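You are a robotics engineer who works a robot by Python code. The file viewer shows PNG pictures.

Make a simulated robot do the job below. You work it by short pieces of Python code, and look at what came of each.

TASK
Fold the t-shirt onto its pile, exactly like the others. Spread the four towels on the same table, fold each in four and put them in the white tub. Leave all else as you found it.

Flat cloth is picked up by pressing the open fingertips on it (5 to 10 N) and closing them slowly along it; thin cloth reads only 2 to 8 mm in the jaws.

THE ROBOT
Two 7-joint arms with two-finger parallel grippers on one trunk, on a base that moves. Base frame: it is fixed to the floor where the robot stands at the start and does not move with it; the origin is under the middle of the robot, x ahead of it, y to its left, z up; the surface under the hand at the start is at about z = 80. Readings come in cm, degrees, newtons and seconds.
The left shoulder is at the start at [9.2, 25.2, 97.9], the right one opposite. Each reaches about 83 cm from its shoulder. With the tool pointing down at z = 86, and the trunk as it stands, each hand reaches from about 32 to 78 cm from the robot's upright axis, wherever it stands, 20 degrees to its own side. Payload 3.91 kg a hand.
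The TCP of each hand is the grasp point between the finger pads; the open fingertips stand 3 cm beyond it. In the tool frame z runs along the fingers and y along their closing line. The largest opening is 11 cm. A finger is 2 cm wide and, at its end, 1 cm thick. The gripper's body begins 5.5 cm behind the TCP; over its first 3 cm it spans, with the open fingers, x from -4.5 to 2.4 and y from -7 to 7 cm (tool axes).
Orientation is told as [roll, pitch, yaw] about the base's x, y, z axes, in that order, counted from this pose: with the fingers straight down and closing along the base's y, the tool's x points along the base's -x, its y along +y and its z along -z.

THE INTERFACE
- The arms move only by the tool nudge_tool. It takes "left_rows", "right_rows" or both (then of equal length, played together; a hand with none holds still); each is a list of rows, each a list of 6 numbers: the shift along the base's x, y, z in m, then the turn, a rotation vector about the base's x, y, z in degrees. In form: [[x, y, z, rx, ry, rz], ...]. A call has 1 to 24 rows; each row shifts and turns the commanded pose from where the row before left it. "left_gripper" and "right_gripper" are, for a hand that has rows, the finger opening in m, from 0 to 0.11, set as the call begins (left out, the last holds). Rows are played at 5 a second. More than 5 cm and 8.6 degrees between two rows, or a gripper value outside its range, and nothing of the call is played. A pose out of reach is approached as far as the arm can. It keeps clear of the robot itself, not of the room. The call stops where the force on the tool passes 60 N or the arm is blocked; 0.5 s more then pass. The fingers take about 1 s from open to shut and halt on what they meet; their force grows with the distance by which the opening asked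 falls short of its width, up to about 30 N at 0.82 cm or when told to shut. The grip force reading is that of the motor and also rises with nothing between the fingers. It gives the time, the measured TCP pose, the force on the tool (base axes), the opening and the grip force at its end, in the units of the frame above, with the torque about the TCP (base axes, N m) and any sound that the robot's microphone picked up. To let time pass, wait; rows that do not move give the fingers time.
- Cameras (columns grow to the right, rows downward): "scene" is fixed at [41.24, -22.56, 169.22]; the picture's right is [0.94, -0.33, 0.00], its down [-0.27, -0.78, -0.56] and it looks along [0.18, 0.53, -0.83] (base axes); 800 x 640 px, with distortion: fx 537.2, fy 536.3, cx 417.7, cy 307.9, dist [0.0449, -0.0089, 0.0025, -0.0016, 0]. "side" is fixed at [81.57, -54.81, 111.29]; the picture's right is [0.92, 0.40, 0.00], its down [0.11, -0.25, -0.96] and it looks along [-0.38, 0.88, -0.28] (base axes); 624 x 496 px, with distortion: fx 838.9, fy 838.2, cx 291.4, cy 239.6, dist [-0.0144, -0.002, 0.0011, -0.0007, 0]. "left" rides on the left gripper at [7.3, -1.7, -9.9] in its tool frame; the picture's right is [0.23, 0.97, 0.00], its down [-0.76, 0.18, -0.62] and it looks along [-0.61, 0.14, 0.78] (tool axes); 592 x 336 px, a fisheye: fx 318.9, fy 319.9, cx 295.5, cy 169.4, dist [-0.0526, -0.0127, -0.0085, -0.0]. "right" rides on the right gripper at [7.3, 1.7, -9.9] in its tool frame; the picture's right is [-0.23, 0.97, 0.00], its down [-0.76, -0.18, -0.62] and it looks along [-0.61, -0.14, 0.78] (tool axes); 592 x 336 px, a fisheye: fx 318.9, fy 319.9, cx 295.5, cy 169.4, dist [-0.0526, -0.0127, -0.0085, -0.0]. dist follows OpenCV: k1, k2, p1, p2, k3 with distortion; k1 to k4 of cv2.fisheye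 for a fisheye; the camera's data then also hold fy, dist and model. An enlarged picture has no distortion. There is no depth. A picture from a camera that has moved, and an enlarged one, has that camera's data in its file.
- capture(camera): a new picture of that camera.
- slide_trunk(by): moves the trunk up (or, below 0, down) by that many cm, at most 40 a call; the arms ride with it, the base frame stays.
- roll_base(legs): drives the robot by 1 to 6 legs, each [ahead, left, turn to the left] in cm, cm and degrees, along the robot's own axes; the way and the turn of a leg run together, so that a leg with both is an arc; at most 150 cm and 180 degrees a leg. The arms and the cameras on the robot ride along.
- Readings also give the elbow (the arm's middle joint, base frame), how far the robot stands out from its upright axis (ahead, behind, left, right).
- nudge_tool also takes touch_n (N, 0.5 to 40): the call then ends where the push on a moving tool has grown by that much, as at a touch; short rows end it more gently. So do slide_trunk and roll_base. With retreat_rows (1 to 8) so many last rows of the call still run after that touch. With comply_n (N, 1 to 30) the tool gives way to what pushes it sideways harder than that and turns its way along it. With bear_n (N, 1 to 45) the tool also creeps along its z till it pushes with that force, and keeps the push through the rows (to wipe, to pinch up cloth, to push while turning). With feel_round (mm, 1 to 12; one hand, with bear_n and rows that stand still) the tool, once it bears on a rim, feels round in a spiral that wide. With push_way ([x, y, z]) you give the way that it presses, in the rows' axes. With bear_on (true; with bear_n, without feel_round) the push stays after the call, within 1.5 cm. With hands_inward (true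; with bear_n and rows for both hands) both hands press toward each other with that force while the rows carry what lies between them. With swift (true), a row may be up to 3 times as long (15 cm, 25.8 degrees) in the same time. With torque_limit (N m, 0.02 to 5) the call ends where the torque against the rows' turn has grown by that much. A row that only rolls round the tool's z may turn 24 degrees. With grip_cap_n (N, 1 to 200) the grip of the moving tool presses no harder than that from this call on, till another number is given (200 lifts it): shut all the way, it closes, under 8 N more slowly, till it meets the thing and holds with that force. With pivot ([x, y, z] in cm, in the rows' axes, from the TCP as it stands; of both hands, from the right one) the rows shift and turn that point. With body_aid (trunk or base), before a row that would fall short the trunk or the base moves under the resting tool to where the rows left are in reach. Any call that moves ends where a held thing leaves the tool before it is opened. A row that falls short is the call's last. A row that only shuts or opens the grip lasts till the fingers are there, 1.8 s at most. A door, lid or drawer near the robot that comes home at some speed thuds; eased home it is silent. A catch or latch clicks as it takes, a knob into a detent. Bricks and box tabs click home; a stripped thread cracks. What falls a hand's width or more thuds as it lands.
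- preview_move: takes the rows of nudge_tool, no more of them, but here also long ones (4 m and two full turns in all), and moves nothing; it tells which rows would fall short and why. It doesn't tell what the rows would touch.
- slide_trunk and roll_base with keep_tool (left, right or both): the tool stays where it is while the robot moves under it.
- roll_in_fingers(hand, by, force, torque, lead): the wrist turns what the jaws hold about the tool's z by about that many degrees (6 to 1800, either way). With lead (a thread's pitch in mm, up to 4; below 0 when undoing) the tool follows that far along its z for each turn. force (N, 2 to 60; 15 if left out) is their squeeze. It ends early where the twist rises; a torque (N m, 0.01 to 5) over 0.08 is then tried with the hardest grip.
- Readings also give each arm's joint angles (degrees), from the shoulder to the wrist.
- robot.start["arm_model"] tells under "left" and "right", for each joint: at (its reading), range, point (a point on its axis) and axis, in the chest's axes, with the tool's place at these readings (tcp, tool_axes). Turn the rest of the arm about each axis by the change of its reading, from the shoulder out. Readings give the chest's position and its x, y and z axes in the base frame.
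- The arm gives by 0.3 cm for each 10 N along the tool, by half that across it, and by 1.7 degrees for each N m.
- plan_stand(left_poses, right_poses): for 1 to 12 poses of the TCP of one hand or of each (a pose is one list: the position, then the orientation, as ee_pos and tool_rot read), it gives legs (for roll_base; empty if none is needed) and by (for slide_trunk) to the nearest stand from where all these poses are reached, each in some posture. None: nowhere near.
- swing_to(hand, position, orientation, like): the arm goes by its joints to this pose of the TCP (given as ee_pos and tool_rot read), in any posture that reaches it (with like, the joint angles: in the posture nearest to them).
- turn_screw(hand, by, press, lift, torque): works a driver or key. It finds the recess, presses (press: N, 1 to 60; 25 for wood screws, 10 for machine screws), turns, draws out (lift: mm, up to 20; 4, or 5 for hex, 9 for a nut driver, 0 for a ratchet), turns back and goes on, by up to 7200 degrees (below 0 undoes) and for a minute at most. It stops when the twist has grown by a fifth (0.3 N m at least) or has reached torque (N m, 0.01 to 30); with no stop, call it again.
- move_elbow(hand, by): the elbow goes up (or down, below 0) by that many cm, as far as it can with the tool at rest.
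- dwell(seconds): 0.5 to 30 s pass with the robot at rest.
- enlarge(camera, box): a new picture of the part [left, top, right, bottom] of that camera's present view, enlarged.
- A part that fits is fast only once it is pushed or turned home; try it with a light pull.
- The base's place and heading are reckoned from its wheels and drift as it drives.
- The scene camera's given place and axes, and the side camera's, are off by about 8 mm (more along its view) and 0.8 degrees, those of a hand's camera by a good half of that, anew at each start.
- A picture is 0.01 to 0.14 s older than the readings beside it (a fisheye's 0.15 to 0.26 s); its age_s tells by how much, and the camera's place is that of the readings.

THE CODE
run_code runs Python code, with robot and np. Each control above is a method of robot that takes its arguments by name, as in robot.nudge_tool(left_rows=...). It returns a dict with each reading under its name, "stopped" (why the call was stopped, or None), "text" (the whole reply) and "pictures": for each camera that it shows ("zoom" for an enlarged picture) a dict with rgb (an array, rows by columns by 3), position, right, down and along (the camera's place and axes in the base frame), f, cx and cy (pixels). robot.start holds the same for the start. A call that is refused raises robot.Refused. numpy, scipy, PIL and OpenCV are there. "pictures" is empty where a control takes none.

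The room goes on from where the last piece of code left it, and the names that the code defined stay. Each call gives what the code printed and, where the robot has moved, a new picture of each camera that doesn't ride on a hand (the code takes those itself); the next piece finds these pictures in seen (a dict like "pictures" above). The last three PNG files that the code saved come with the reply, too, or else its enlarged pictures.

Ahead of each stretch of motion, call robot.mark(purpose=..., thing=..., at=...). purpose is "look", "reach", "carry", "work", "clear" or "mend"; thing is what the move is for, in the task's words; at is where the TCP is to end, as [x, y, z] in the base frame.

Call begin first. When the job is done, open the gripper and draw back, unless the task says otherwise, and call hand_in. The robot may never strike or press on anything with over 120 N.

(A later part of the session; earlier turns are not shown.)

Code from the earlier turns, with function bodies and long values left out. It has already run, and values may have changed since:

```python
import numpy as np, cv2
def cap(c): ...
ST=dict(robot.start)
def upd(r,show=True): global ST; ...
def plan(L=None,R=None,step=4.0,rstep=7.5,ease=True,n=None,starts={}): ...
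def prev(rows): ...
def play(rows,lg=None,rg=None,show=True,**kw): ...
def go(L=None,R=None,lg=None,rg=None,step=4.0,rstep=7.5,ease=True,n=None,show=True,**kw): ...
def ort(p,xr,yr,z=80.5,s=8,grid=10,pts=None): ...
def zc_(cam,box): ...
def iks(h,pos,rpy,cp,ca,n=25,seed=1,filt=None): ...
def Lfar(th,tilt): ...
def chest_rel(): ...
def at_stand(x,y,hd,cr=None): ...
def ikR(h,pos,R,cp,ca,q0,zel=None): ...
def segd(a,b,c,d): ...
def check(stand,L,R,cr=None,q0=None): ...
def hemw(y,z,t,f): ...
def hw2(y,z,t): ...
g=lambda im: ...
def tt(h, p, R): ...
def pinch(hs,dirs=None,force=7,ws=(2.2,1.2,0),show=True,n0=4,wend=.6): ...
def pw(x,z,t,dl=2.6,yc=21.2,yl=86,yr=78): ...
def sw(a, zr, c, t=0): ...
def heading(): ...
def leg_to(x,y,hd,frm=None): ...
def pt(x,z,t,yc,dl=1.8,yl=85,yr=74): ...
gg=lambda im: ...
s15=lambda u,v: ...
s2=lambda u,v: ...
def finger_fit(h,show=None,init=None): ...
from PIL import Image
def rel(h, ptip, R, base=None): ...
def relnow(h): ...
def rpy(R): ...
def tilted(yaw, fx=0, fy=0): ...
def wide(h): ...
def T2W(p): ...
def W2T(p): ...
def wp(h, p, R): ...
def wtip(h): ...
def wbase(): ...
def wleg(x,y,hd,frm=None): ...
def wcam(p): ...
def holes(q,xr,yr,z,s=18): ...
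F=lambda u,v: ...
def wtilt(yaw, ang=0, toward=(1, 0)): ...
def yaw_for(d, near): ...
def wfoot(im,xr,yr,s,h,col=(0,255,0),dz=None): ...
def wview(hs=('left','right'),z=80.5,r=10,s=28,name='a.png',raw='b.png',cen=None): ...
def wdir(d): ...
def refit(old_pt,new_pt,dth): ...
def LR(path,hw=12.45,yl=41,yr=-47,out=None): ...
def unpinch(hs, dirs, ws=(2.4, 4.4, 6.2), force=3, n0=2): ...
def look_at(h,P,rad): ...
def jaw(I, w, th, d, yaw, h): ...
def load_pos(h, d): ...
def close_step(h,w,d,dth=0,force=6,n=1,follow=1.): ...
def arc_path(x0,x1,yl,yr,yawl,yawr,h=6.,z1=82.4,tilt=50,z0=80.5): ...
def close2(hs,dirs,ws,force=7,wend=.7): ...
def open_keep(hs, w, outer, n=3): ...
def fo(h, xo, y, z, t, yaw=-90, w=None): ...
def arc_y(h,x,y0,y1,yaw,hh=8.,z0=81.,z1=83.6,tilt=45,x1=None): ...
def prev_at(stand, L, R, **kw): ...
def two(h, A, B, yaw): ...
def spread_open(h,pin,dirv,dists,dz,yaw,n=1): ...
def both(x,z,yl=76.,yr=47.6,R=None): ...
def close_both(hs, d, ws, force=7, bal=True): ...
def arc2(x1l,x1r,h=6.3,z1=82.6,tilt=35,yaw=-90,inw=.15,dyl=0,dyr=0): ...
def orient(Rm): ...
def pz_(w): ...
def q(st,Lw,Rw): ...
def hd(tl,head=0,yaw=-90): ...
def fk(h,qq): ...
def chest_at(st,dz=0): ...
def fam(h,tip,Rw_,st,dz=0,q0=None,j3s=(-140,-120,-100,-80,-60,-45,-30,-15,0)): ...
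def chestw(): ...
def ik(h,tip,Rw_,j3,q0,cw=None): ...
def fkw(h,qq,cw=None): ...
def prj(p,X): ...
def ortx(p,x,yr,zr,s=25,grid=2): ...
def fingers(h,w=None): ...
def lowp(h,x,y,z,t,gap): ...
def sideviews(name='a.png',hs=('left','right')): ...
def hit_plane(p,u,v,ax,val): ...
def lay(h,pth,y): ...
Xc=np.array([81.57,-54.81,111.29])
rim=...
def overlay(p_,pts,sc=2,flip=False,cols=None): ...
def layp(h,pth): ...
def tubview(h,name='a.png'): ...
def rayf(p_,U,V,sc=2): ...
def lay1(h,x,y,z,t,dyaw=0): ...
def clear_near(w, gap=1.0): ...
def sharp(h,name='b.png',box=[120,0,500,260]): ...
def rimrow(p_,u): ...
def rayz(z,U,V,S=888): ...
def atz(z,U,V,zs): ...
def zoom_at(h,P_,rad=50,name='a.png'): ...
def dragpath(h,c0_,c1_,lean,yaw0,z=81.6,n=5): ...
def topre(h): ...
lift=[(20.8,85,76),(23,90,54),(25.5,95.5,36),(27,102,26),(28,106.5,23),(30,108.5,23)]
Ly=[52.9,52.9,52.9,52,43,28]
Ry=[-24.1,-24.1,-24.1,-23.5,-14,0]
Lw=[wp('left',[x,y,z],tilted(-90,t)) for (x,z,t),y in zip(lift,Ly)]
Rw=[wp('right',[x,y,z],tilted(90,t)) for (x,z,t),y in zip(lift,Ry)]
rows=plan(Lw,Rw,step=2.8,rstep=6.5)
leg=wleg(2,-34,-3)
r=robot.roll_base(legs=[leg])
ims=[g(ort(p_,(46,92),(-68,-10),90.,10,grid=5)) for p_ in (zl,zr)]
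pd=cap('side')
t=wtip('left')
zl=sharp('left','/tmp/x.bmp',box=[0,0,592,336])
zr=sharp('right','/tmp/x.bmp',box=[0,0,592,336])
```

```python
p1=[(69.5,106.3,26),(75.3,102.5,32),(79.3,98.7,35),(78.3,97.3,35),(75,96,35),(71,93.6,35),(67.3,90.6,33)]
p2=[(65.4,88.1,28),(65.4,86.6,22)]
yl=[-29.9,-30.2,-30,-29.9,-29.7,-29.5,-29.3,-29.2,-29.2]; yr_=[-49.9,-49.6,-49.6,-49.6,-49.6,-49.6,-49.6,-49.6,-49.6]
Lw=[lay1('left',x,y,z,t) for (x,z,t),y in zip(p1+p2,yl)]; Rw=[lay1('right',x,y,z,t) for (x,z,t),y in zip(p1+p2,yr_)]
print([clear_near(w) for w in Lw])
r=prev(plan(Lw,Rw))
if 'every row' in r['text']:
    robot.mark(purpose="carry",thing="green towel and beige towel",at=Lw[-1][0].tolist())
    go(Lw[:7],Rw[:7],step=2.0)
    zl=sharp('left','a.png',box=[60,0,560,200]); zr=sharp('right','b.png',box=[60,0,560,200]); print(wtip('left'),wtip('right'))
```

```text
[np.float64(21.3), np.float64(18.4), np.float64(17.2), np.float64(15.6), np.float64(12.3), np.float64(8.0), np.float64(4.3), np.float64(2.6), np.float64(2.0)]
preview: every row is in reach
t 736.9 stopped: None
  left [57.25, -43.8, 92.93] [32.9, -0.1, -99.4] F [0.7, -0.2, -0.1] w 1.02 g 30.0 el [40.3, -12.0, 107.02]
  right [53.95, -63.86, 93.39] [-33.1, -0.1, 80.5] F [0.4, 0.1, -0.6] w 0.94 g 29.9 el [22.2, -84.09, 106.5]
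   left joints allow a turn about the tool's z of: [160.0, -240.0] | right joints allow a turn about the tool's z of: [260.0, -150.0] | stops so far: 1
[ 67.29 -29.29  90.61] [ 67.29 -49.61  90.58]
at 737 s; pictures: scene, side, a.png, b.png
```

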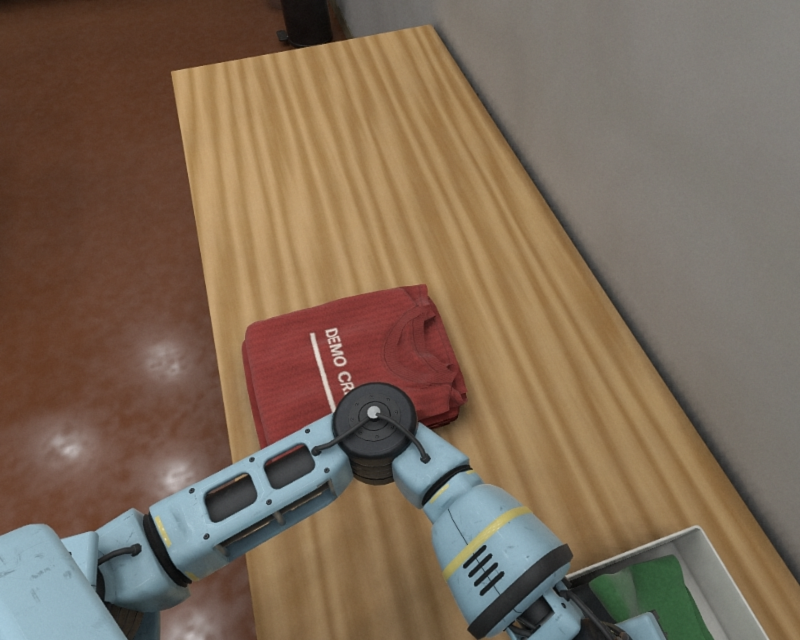

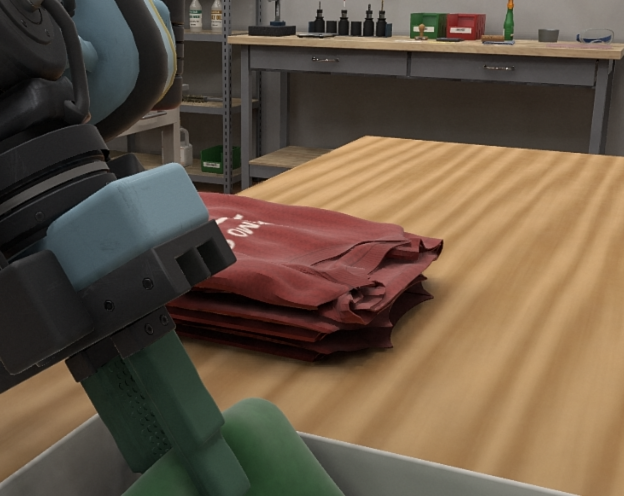

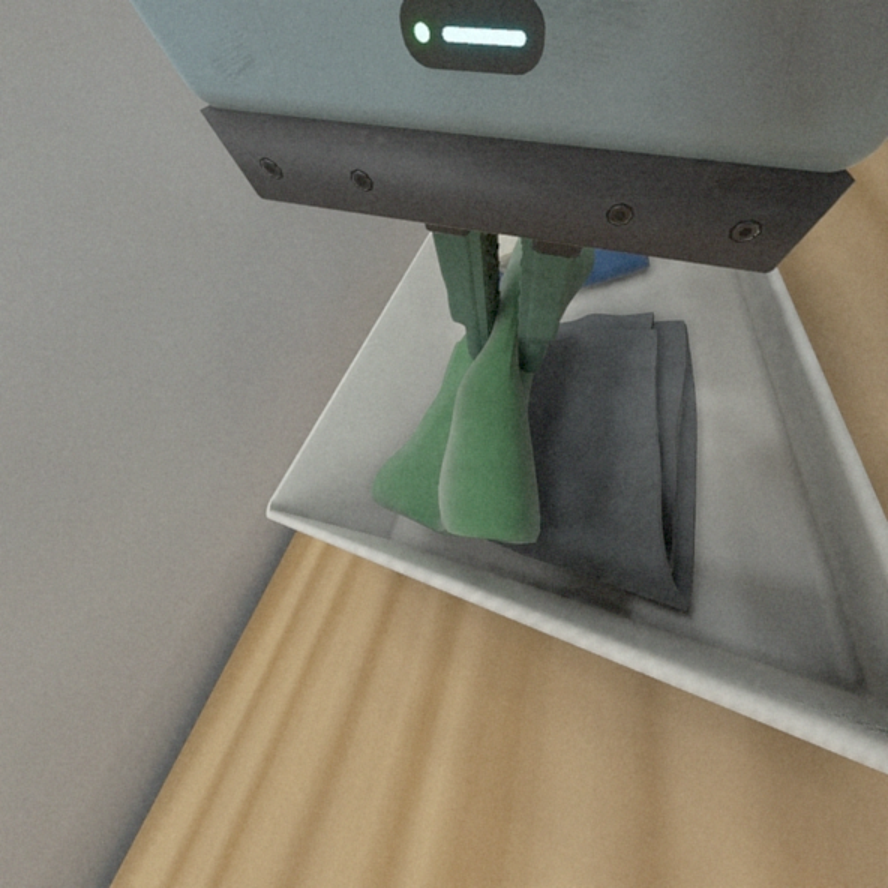

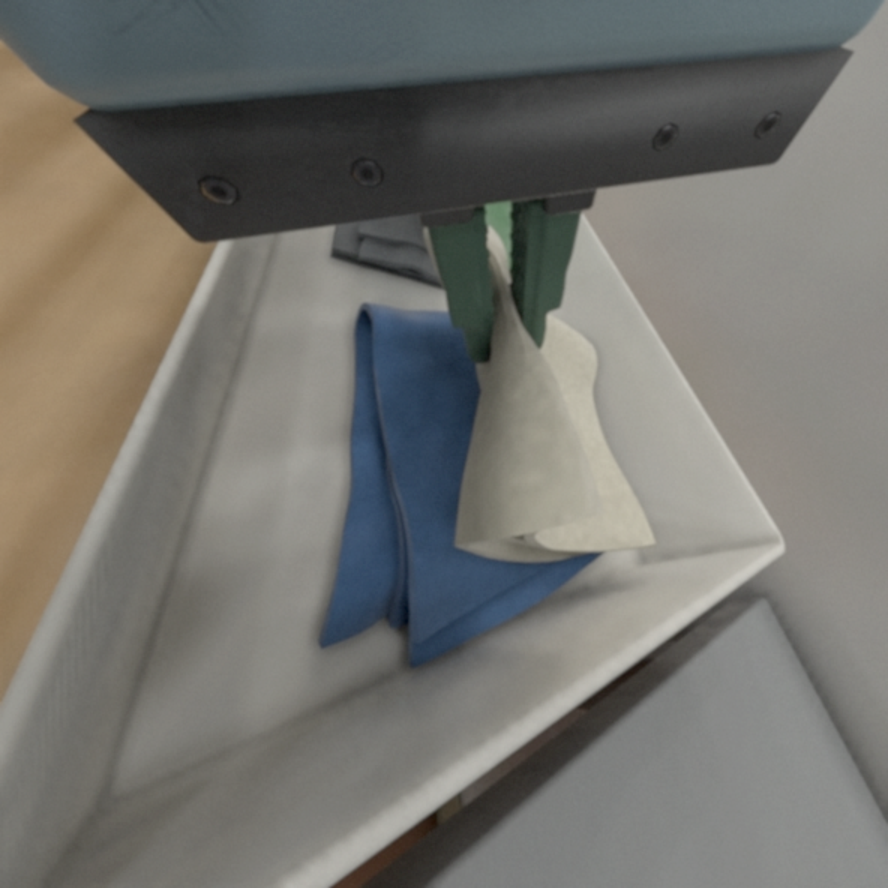

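```python
print(atz(zl,375,492,(86,85,84)),atz(zr,655,543,(86,85,84)))
za=zoom_at('left',[74,-24,85],55,'a.png'); zb=zoom_at('right',[74,-56,85],55,'b.png')
Image.fromarray(g(zc_('scene',[540,520,760,640])['rgb'])).save('c.png')
```

```text
[[78.6, -23.1, 86.0], [80.0, -23.1, 85.0], [81.4, -23.2, 84.0]] [[78.6, -58.4, 86.0], [79.9, -58.5, 85.0], [81.3, -58.6, 84.0]]
at 737 s; pictures: a.png, b.png, c.png
```

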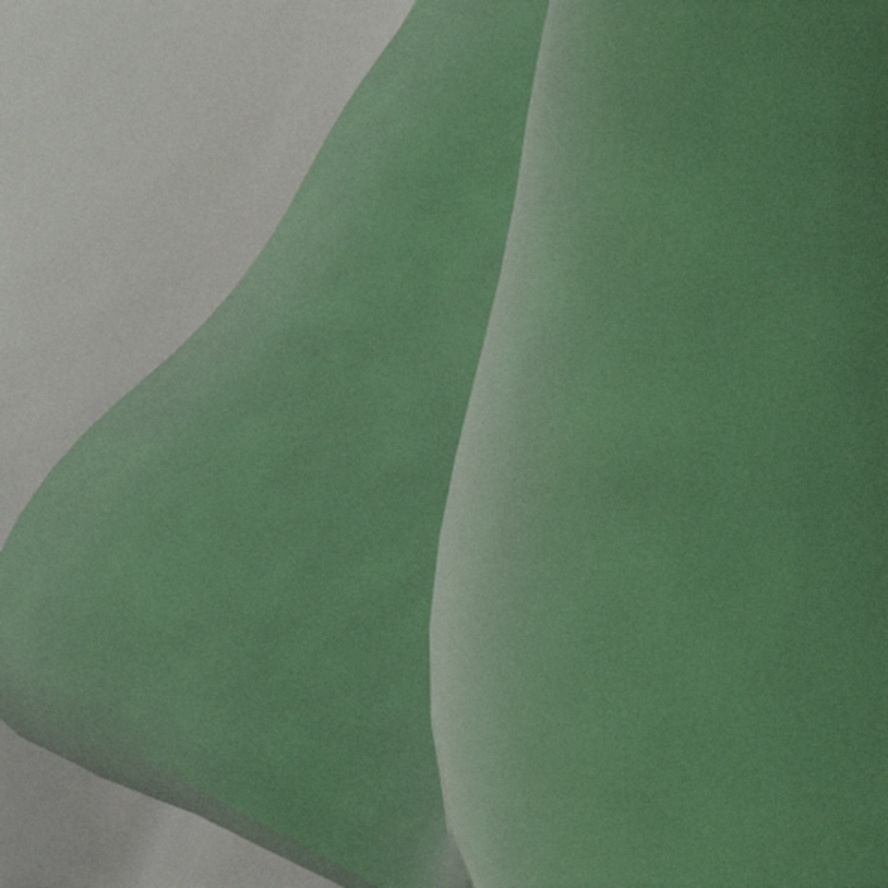

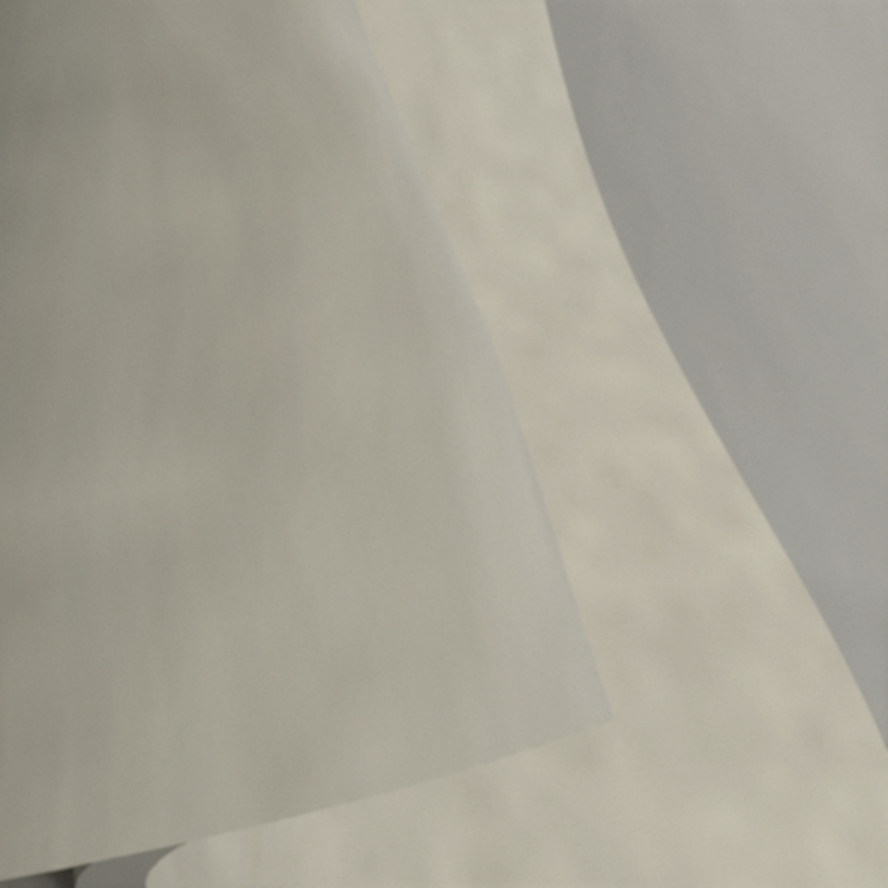

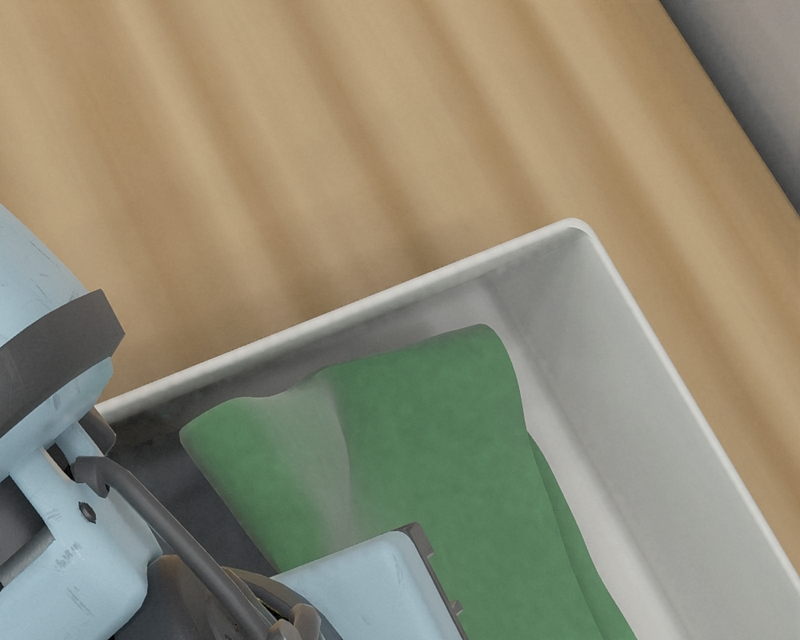

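```python
p2=[(65.2,88.4,29),(64.8,86.7,24)]
pc=[(64.2,87.5,22),(62.8,88.6,18),(61.5,91,14)]
Lw=[lay1('left',x,-29.2,z,t) for x,z,t in p2]; Rw=[lay1('right',x,-49.6,z,t) for x,z,t in p2]
Lc=[lay1('left',x,-29.2,z,t) for x,z,t in pc]; Rc=[lay1('right',x,-49.6,z,t) for x,z,t in pc]
print([clear_near(w) for w in Lw+Lc])
r=prev(plan(Lw+Lc,Rw+Rc))
if 'every row' in r['text']:
    go(Lw,Rw,step=1.3,rstep=4.5)
    robot.mark(purpose="clear",thing="green towel and beige towel",at=Lc[-1][0].tolist())
    go(Lc,Rc,lg=4.0,rg=4.0,step=1.1,rstep=4.5)
    zl=sharp('left','a.png',box=[60,0,560,200]); zr=sharp('right','b.png',box=[60,0,560,200]); print(wtip('left'),wtip('right'))
    Image.fromarray(np.hstack([g(ort(zl,(54,86),(-44,-16),85,20,grid=2)),g(ort(zr,(54,86),(-64,-36),85,20,grid=2))])).save('c.png')
```

```text
[np.float64(2.7), np.float64(1.8), np.float64(2.9), np.float64(4.6), np.float64(7.5)]
preview: every row is in reach
t 738.4 stopped: None
  left [55.21, -43.35, 89.23] [24.1, 0.0, -99.5] F [0.0, -0.3, 0.7] w 1.0 g 29.8 el [40.19, -12.11, 105.21]
  right [51.89, -63.51, 89.82] [-23.9, 0.0, 80.9] F [0.5, 0.2, -0.3] w 0.94 g 29.8 el [22.29, -83.92, 105.1]
   left joints allow a turn about the tool's z of: [160.0, -240.0] | right joints allow a turn about the tool's z of: [260.0, -150.0] | stops so far: 1
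t 740.3 stopped: None
  left [52.44, -43.02, 93.75] [14.0, 0.4, -99.2] F [0.4, -0.5, 0.5] w 4.01 g 0.1 el [40.38, -12.79, 107.79]
  right [49.14, -63.08, 94.21] [-14.2, 0.0, 80.9] F [0.3, 0.4, -0.2] w 4.05 g 0.0 el [22.7, -83.6, 107.7]
   left joints allow a turn about the tool's z of: [150.0, -200.0] | right joints allow a turn about the tool's z of: [210.0, -140.0] | stops so far: 1
[ 61.51 -29.27  91.04] [ 61.52 -49.62  91.  ]
at 740 s; pictures: scene, side, a.png, b.png, c.png
```

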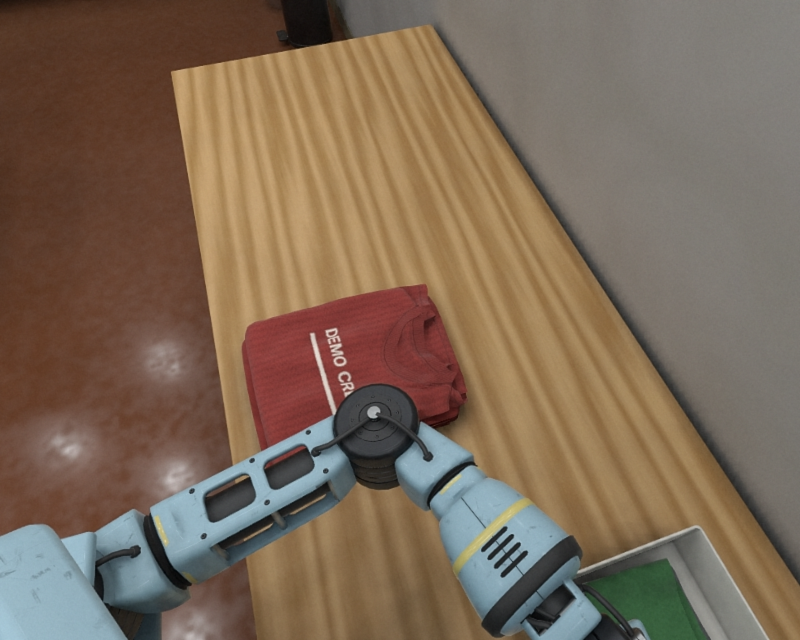

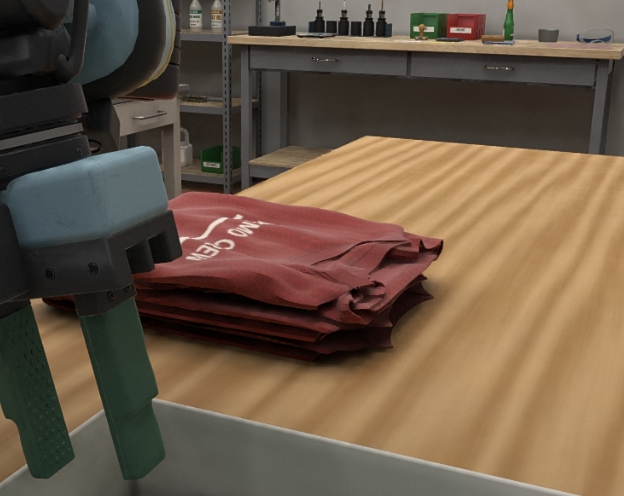

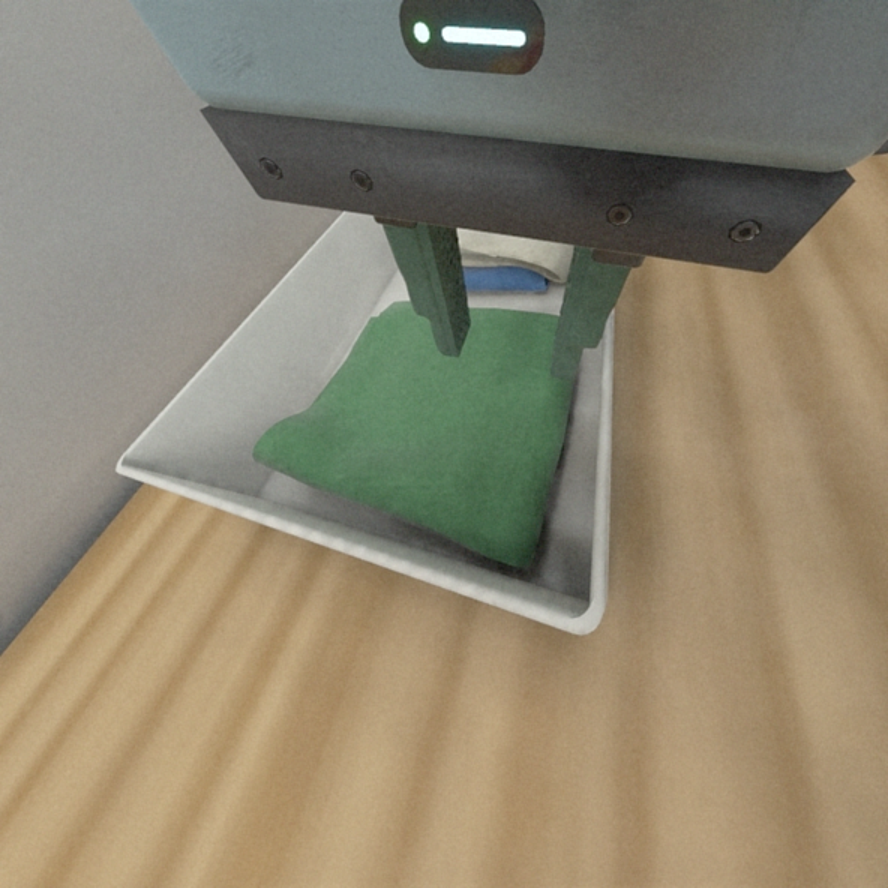

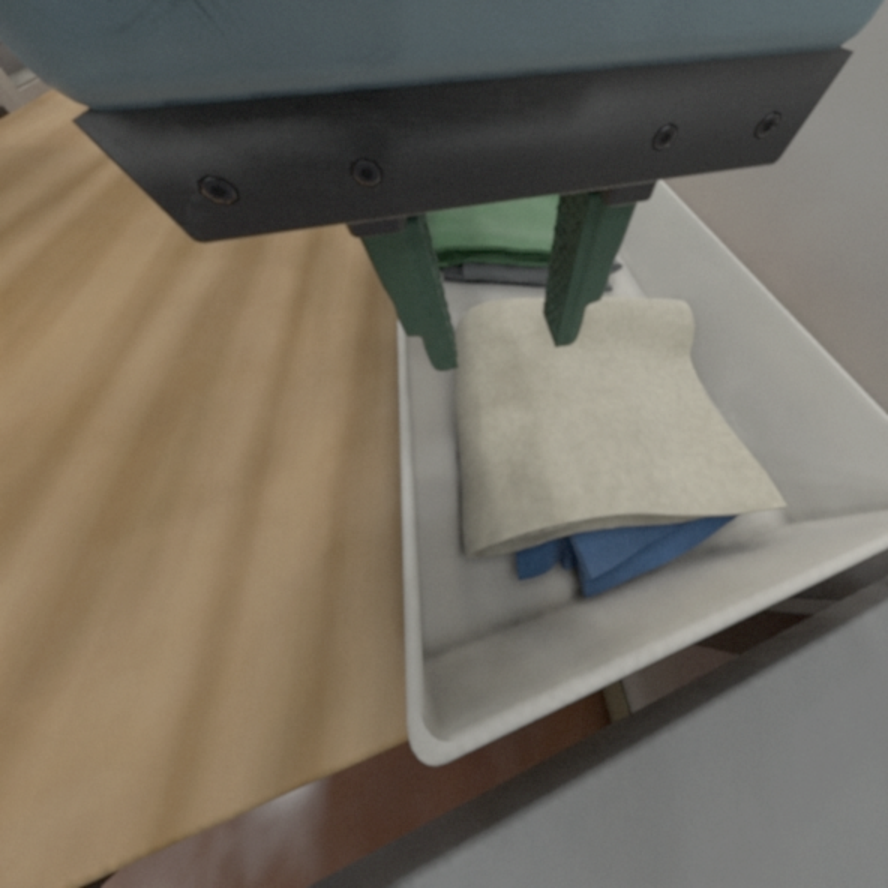

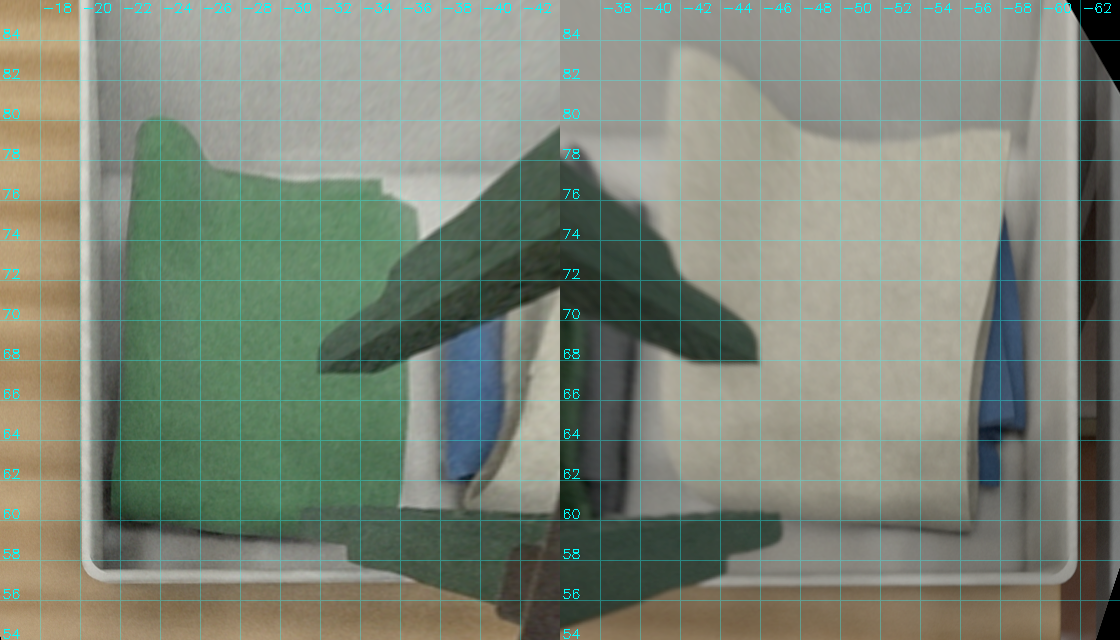

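```python
Lw=[lay1('left',60,-26,96,15),lay1('left',56,-17,101,20)]
Rw=[lay1('right',60,-52,96,15),lay1('right',56,-60,101,20)]
r=prev(plan(Lw,Rw))
if 'every row' in r['text']:
    go(Lw,Rw,lg=10,rg=10,step=3.2)
    za=zoom_at('left',[70,-40,85],85,'a.png'); zb=zoom_at('right',[70,-40,85],85,'b.png')
    Image.fromarray(g(zc_('scene',[510,500,790,640])['rgb'])).save('c.png')
```

```text
preview: every row is in reach
t 742.1 stopped: None
  left [48.72, -29.94, 103.56] [20.2, -0.1, -99.3] F [0.2, -0.4, 0.6] w 9.96 g 0.1 el [37.01, -0.0, 111.59]
  right [41.7, -72.4, 104.07] [-19.6, 0.0, 80.5] F [0.3, 0.0, 0.5] w 9.96 g 0.0 el [14.29, -91.29, 111.51]
   left joints allow a turn about the tool's z of: [150.0, -190.0] | right joints allow a turn about the tool's z of: [210.0, -130.0] | stops so far: 1
at 742 s; pictures: scene, side, a.png, b.png, c.png
```

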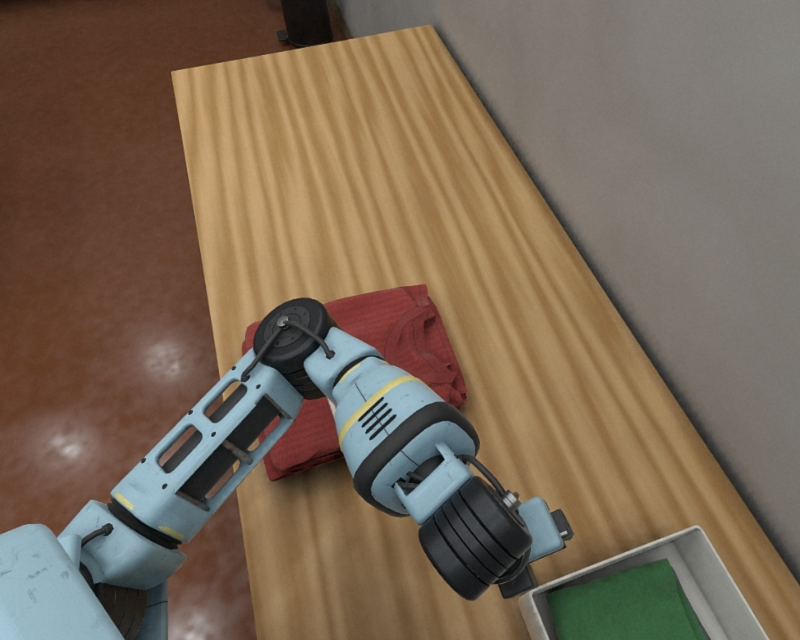

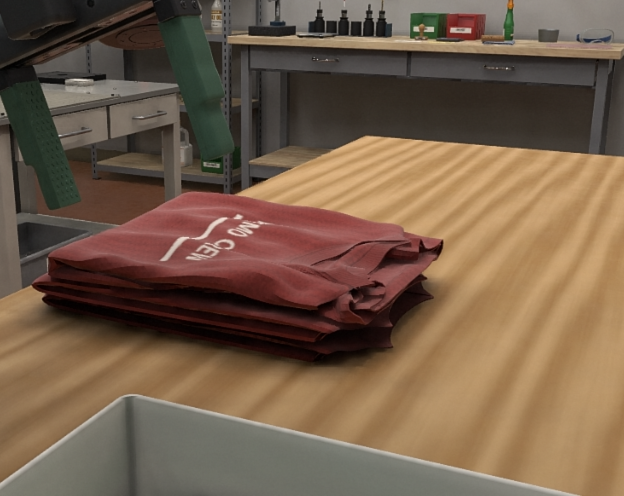

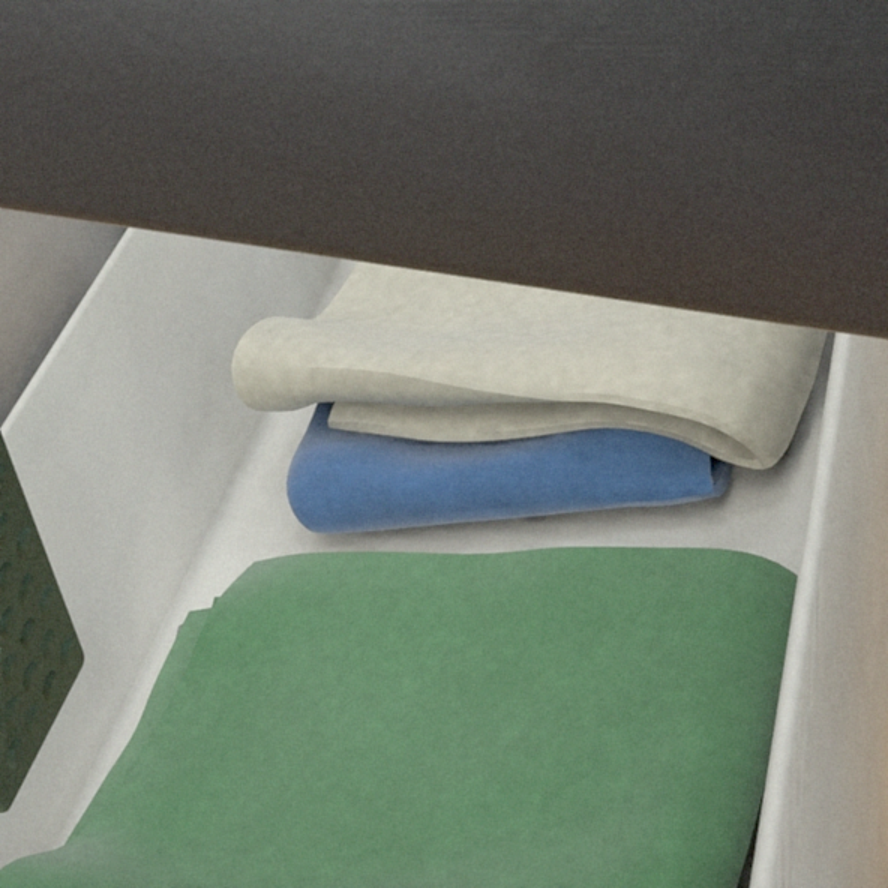

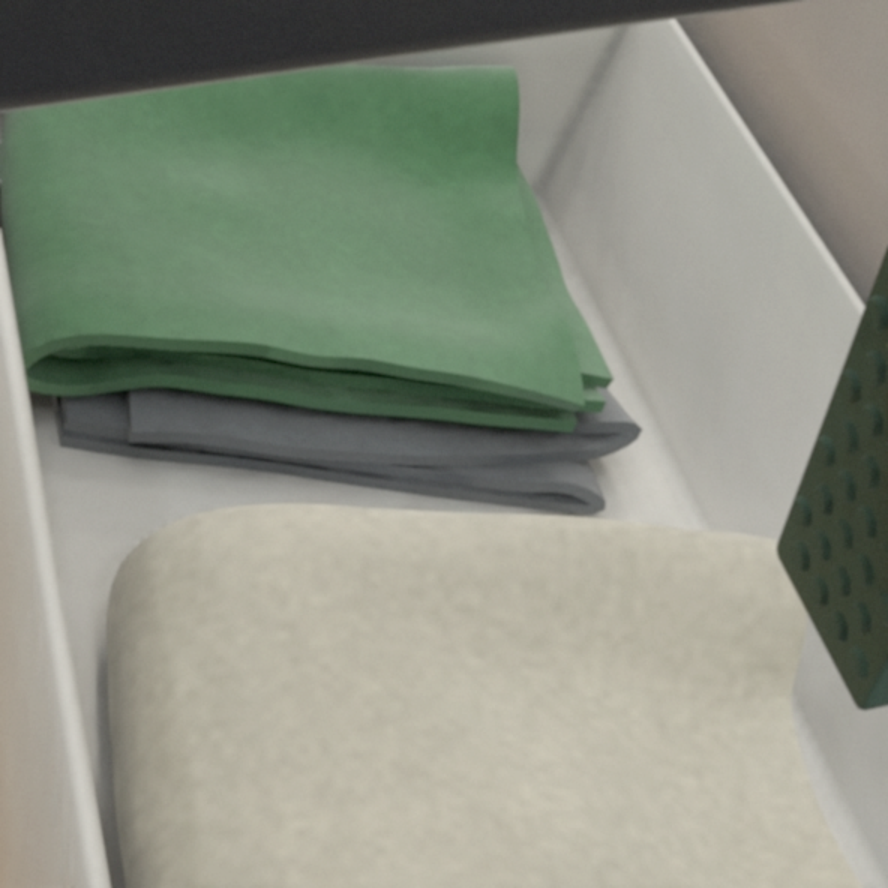

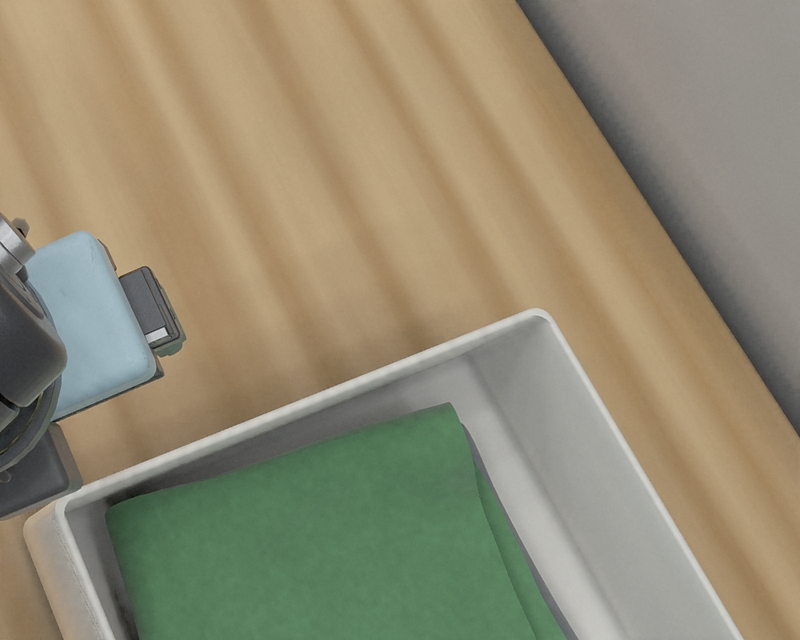

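```python
def tri2(r1,r2):
    (o1,d1),(o2,d2)=r1,r2; A=np.array([d1,-d2]).T; s=np.linalg.lstsq(A,o2-o1,rcond=None)[0]; a,b=o1+d1*s[0],o2+d2*s[1]; return ((a+b)/2).round(1),round(float(np.linalg.norm(a-b)),1)
print('beige top far-left',tri2(rayz(za,262,320),rayz(zb,782,540)))
zc=zoom_at('right',[70,-54,85],75,'a.png'); zd=zoom_at('left',[70,-24,85],75,'b.png')
ze=zoom_at('right',[70,-26,85],50,'c.png')
```

```text
beige top far-left (array([ 77.6, -44.7,  88.3]), 1.1)
at 742 s; pictures: a.png, b.png, c.png
```

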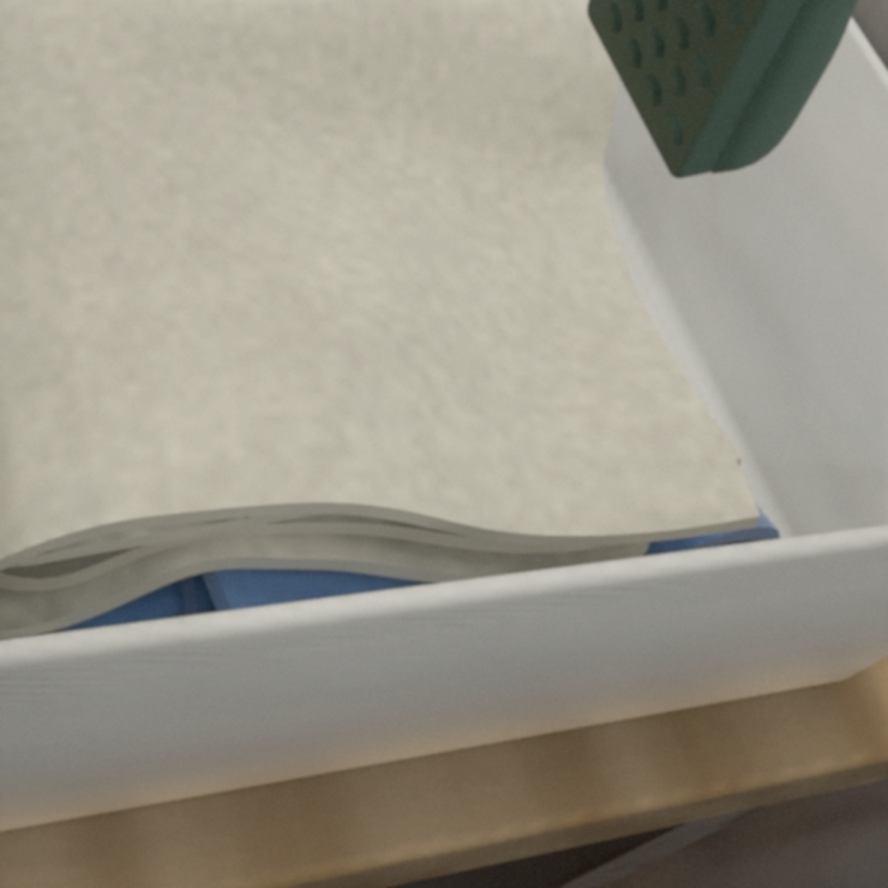

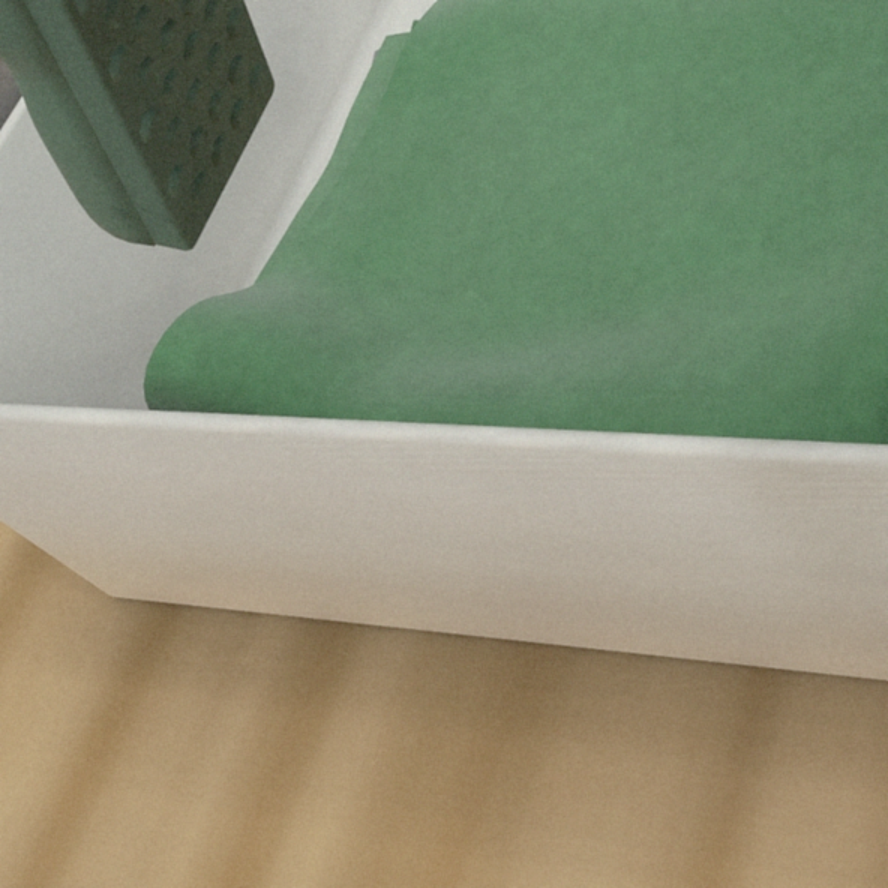

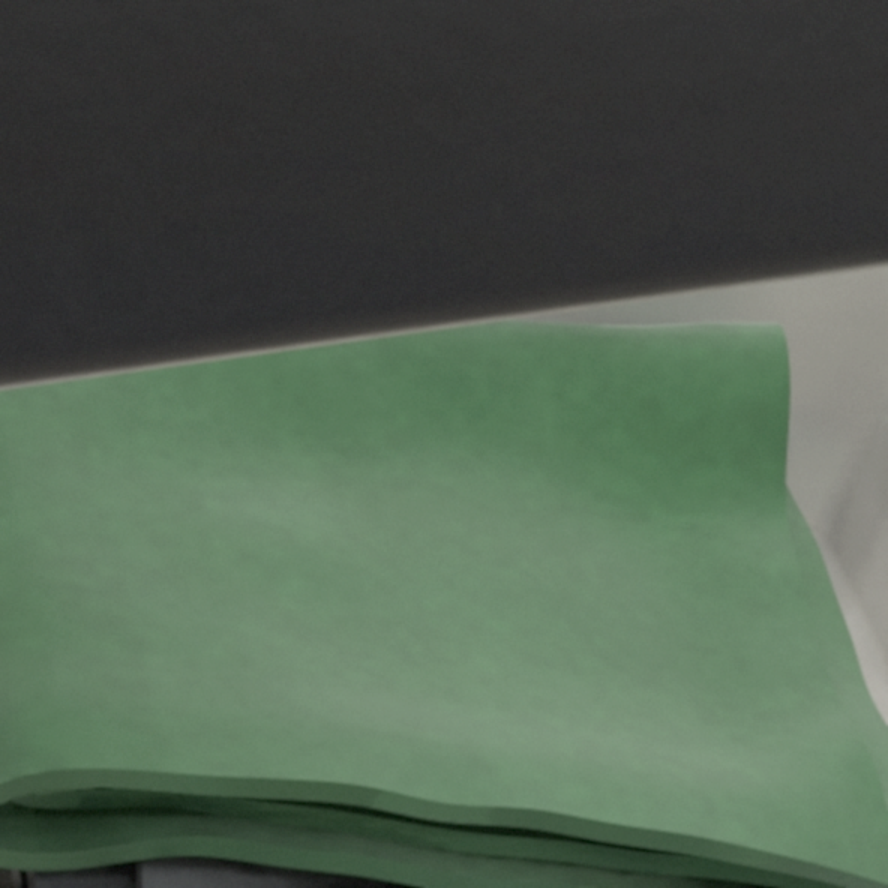

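```python
print('green top far-left',tri2(rayz(zd,185,310),rayz(ze,783,326)))
robot.mark(purpose="clear",thing="white tub",at=W2T(np.array([26,-16,104.])).tolist())
r=robot.roll_base(legs=[[-30,0,0]]); upd(r)
print(wbase(),wtip('left'),wtip('right'))
Image.fromarray(g(zc_('scene',[210,260,510,500])['rgb'])).save('a.png')
Image.fromarray(g(zc_('side',[10,150,470,400])['rgb'])).save('b.png')
Image.fromarray(np.hstack([robot.start['pictures']['scene']['rgb'],cap('scene')['rgb']])).save('c.png')
```

```text
green top far-left (array([ 76.2, -23.8,  89. ]), 1.3)
t 744.5 stopped: None
  left [19.0, -23.12, 103.56] [20.1, -0.1, -99.4] F [0.0, -0.1, 0.6] w 9.96 g 0.0 el [7.39, 6.8, 111.59]
  right [11.98, -65.55, 104.13] [-19.8, 0.0, 80.5] F [-0.2, 0.0, 0.2] w 9.96 g 0.0 el [-15.41, -84.49, 111.61]
   stops so far: 1
[-27.8  -31.26  -3.18] [ 25.6  -15.08 100.94] [ 25.53 -58.08 101.01]
at 744 s; pictures: scene, side, a.png, b.png, c.png
```

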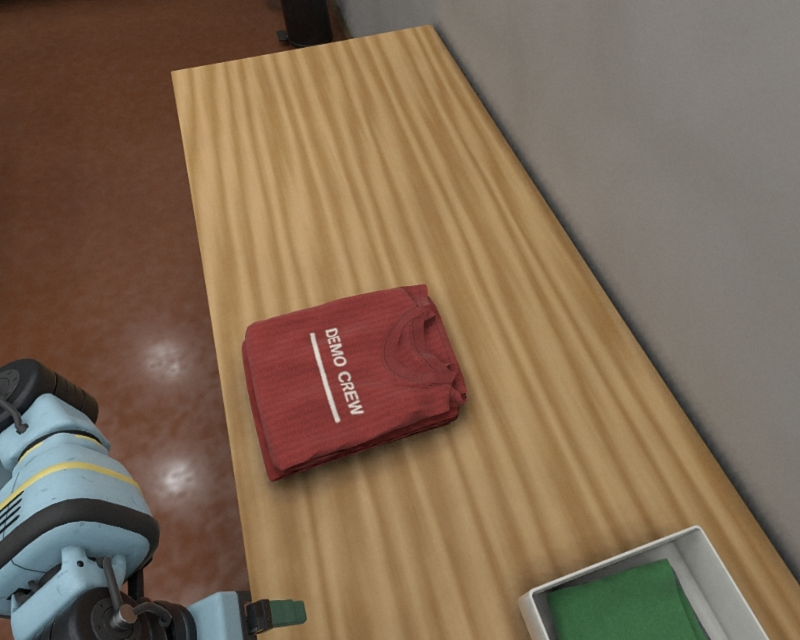

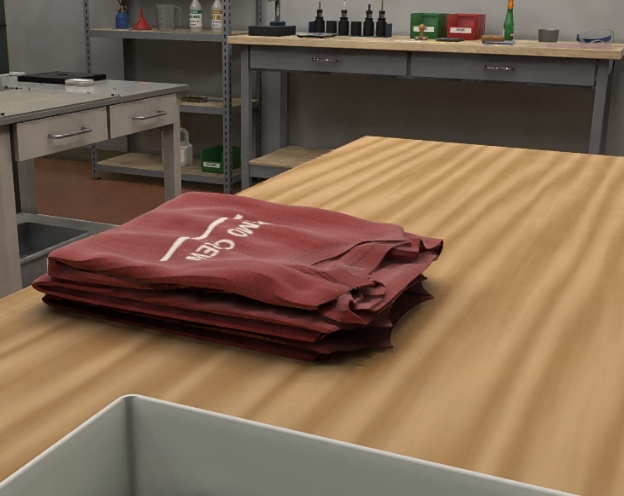

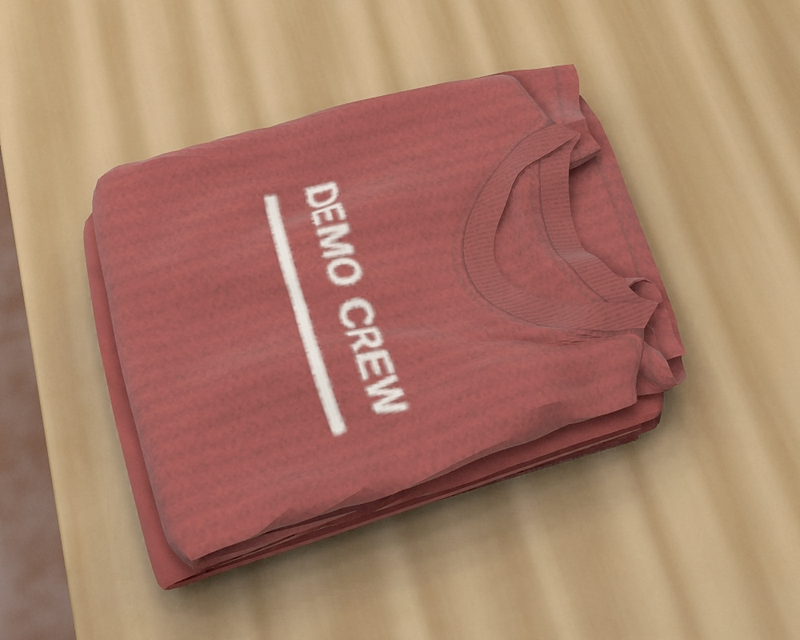

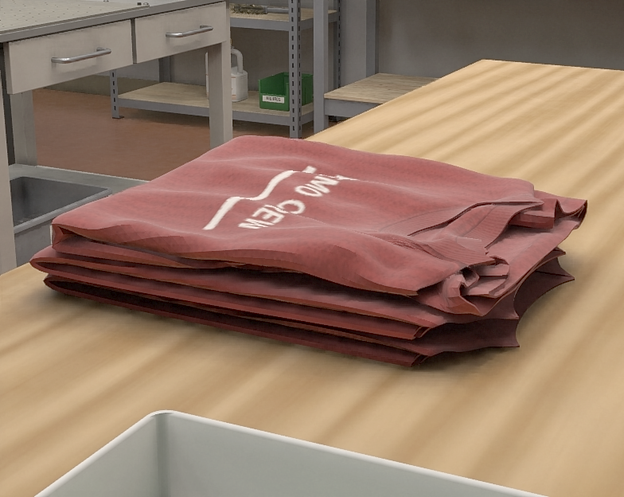

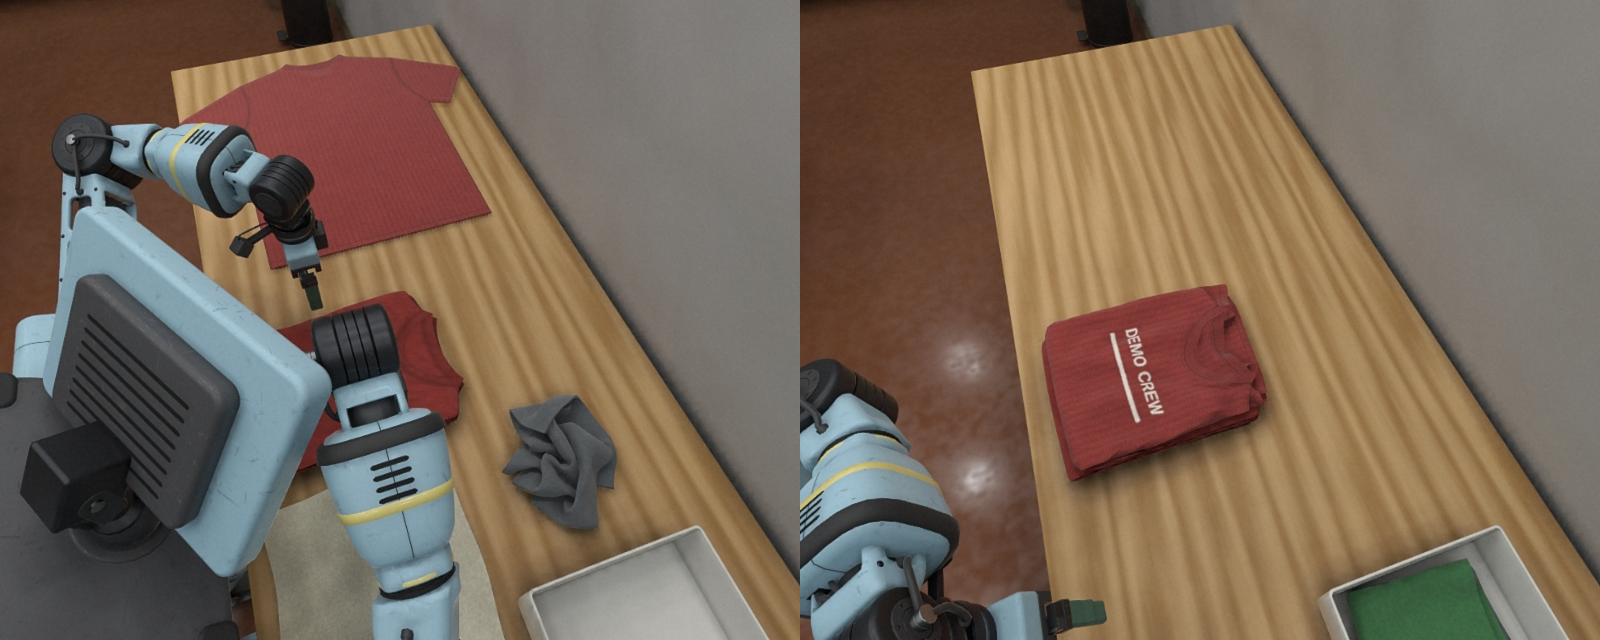

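Request:
hand_in()

```text
Handed in.
```

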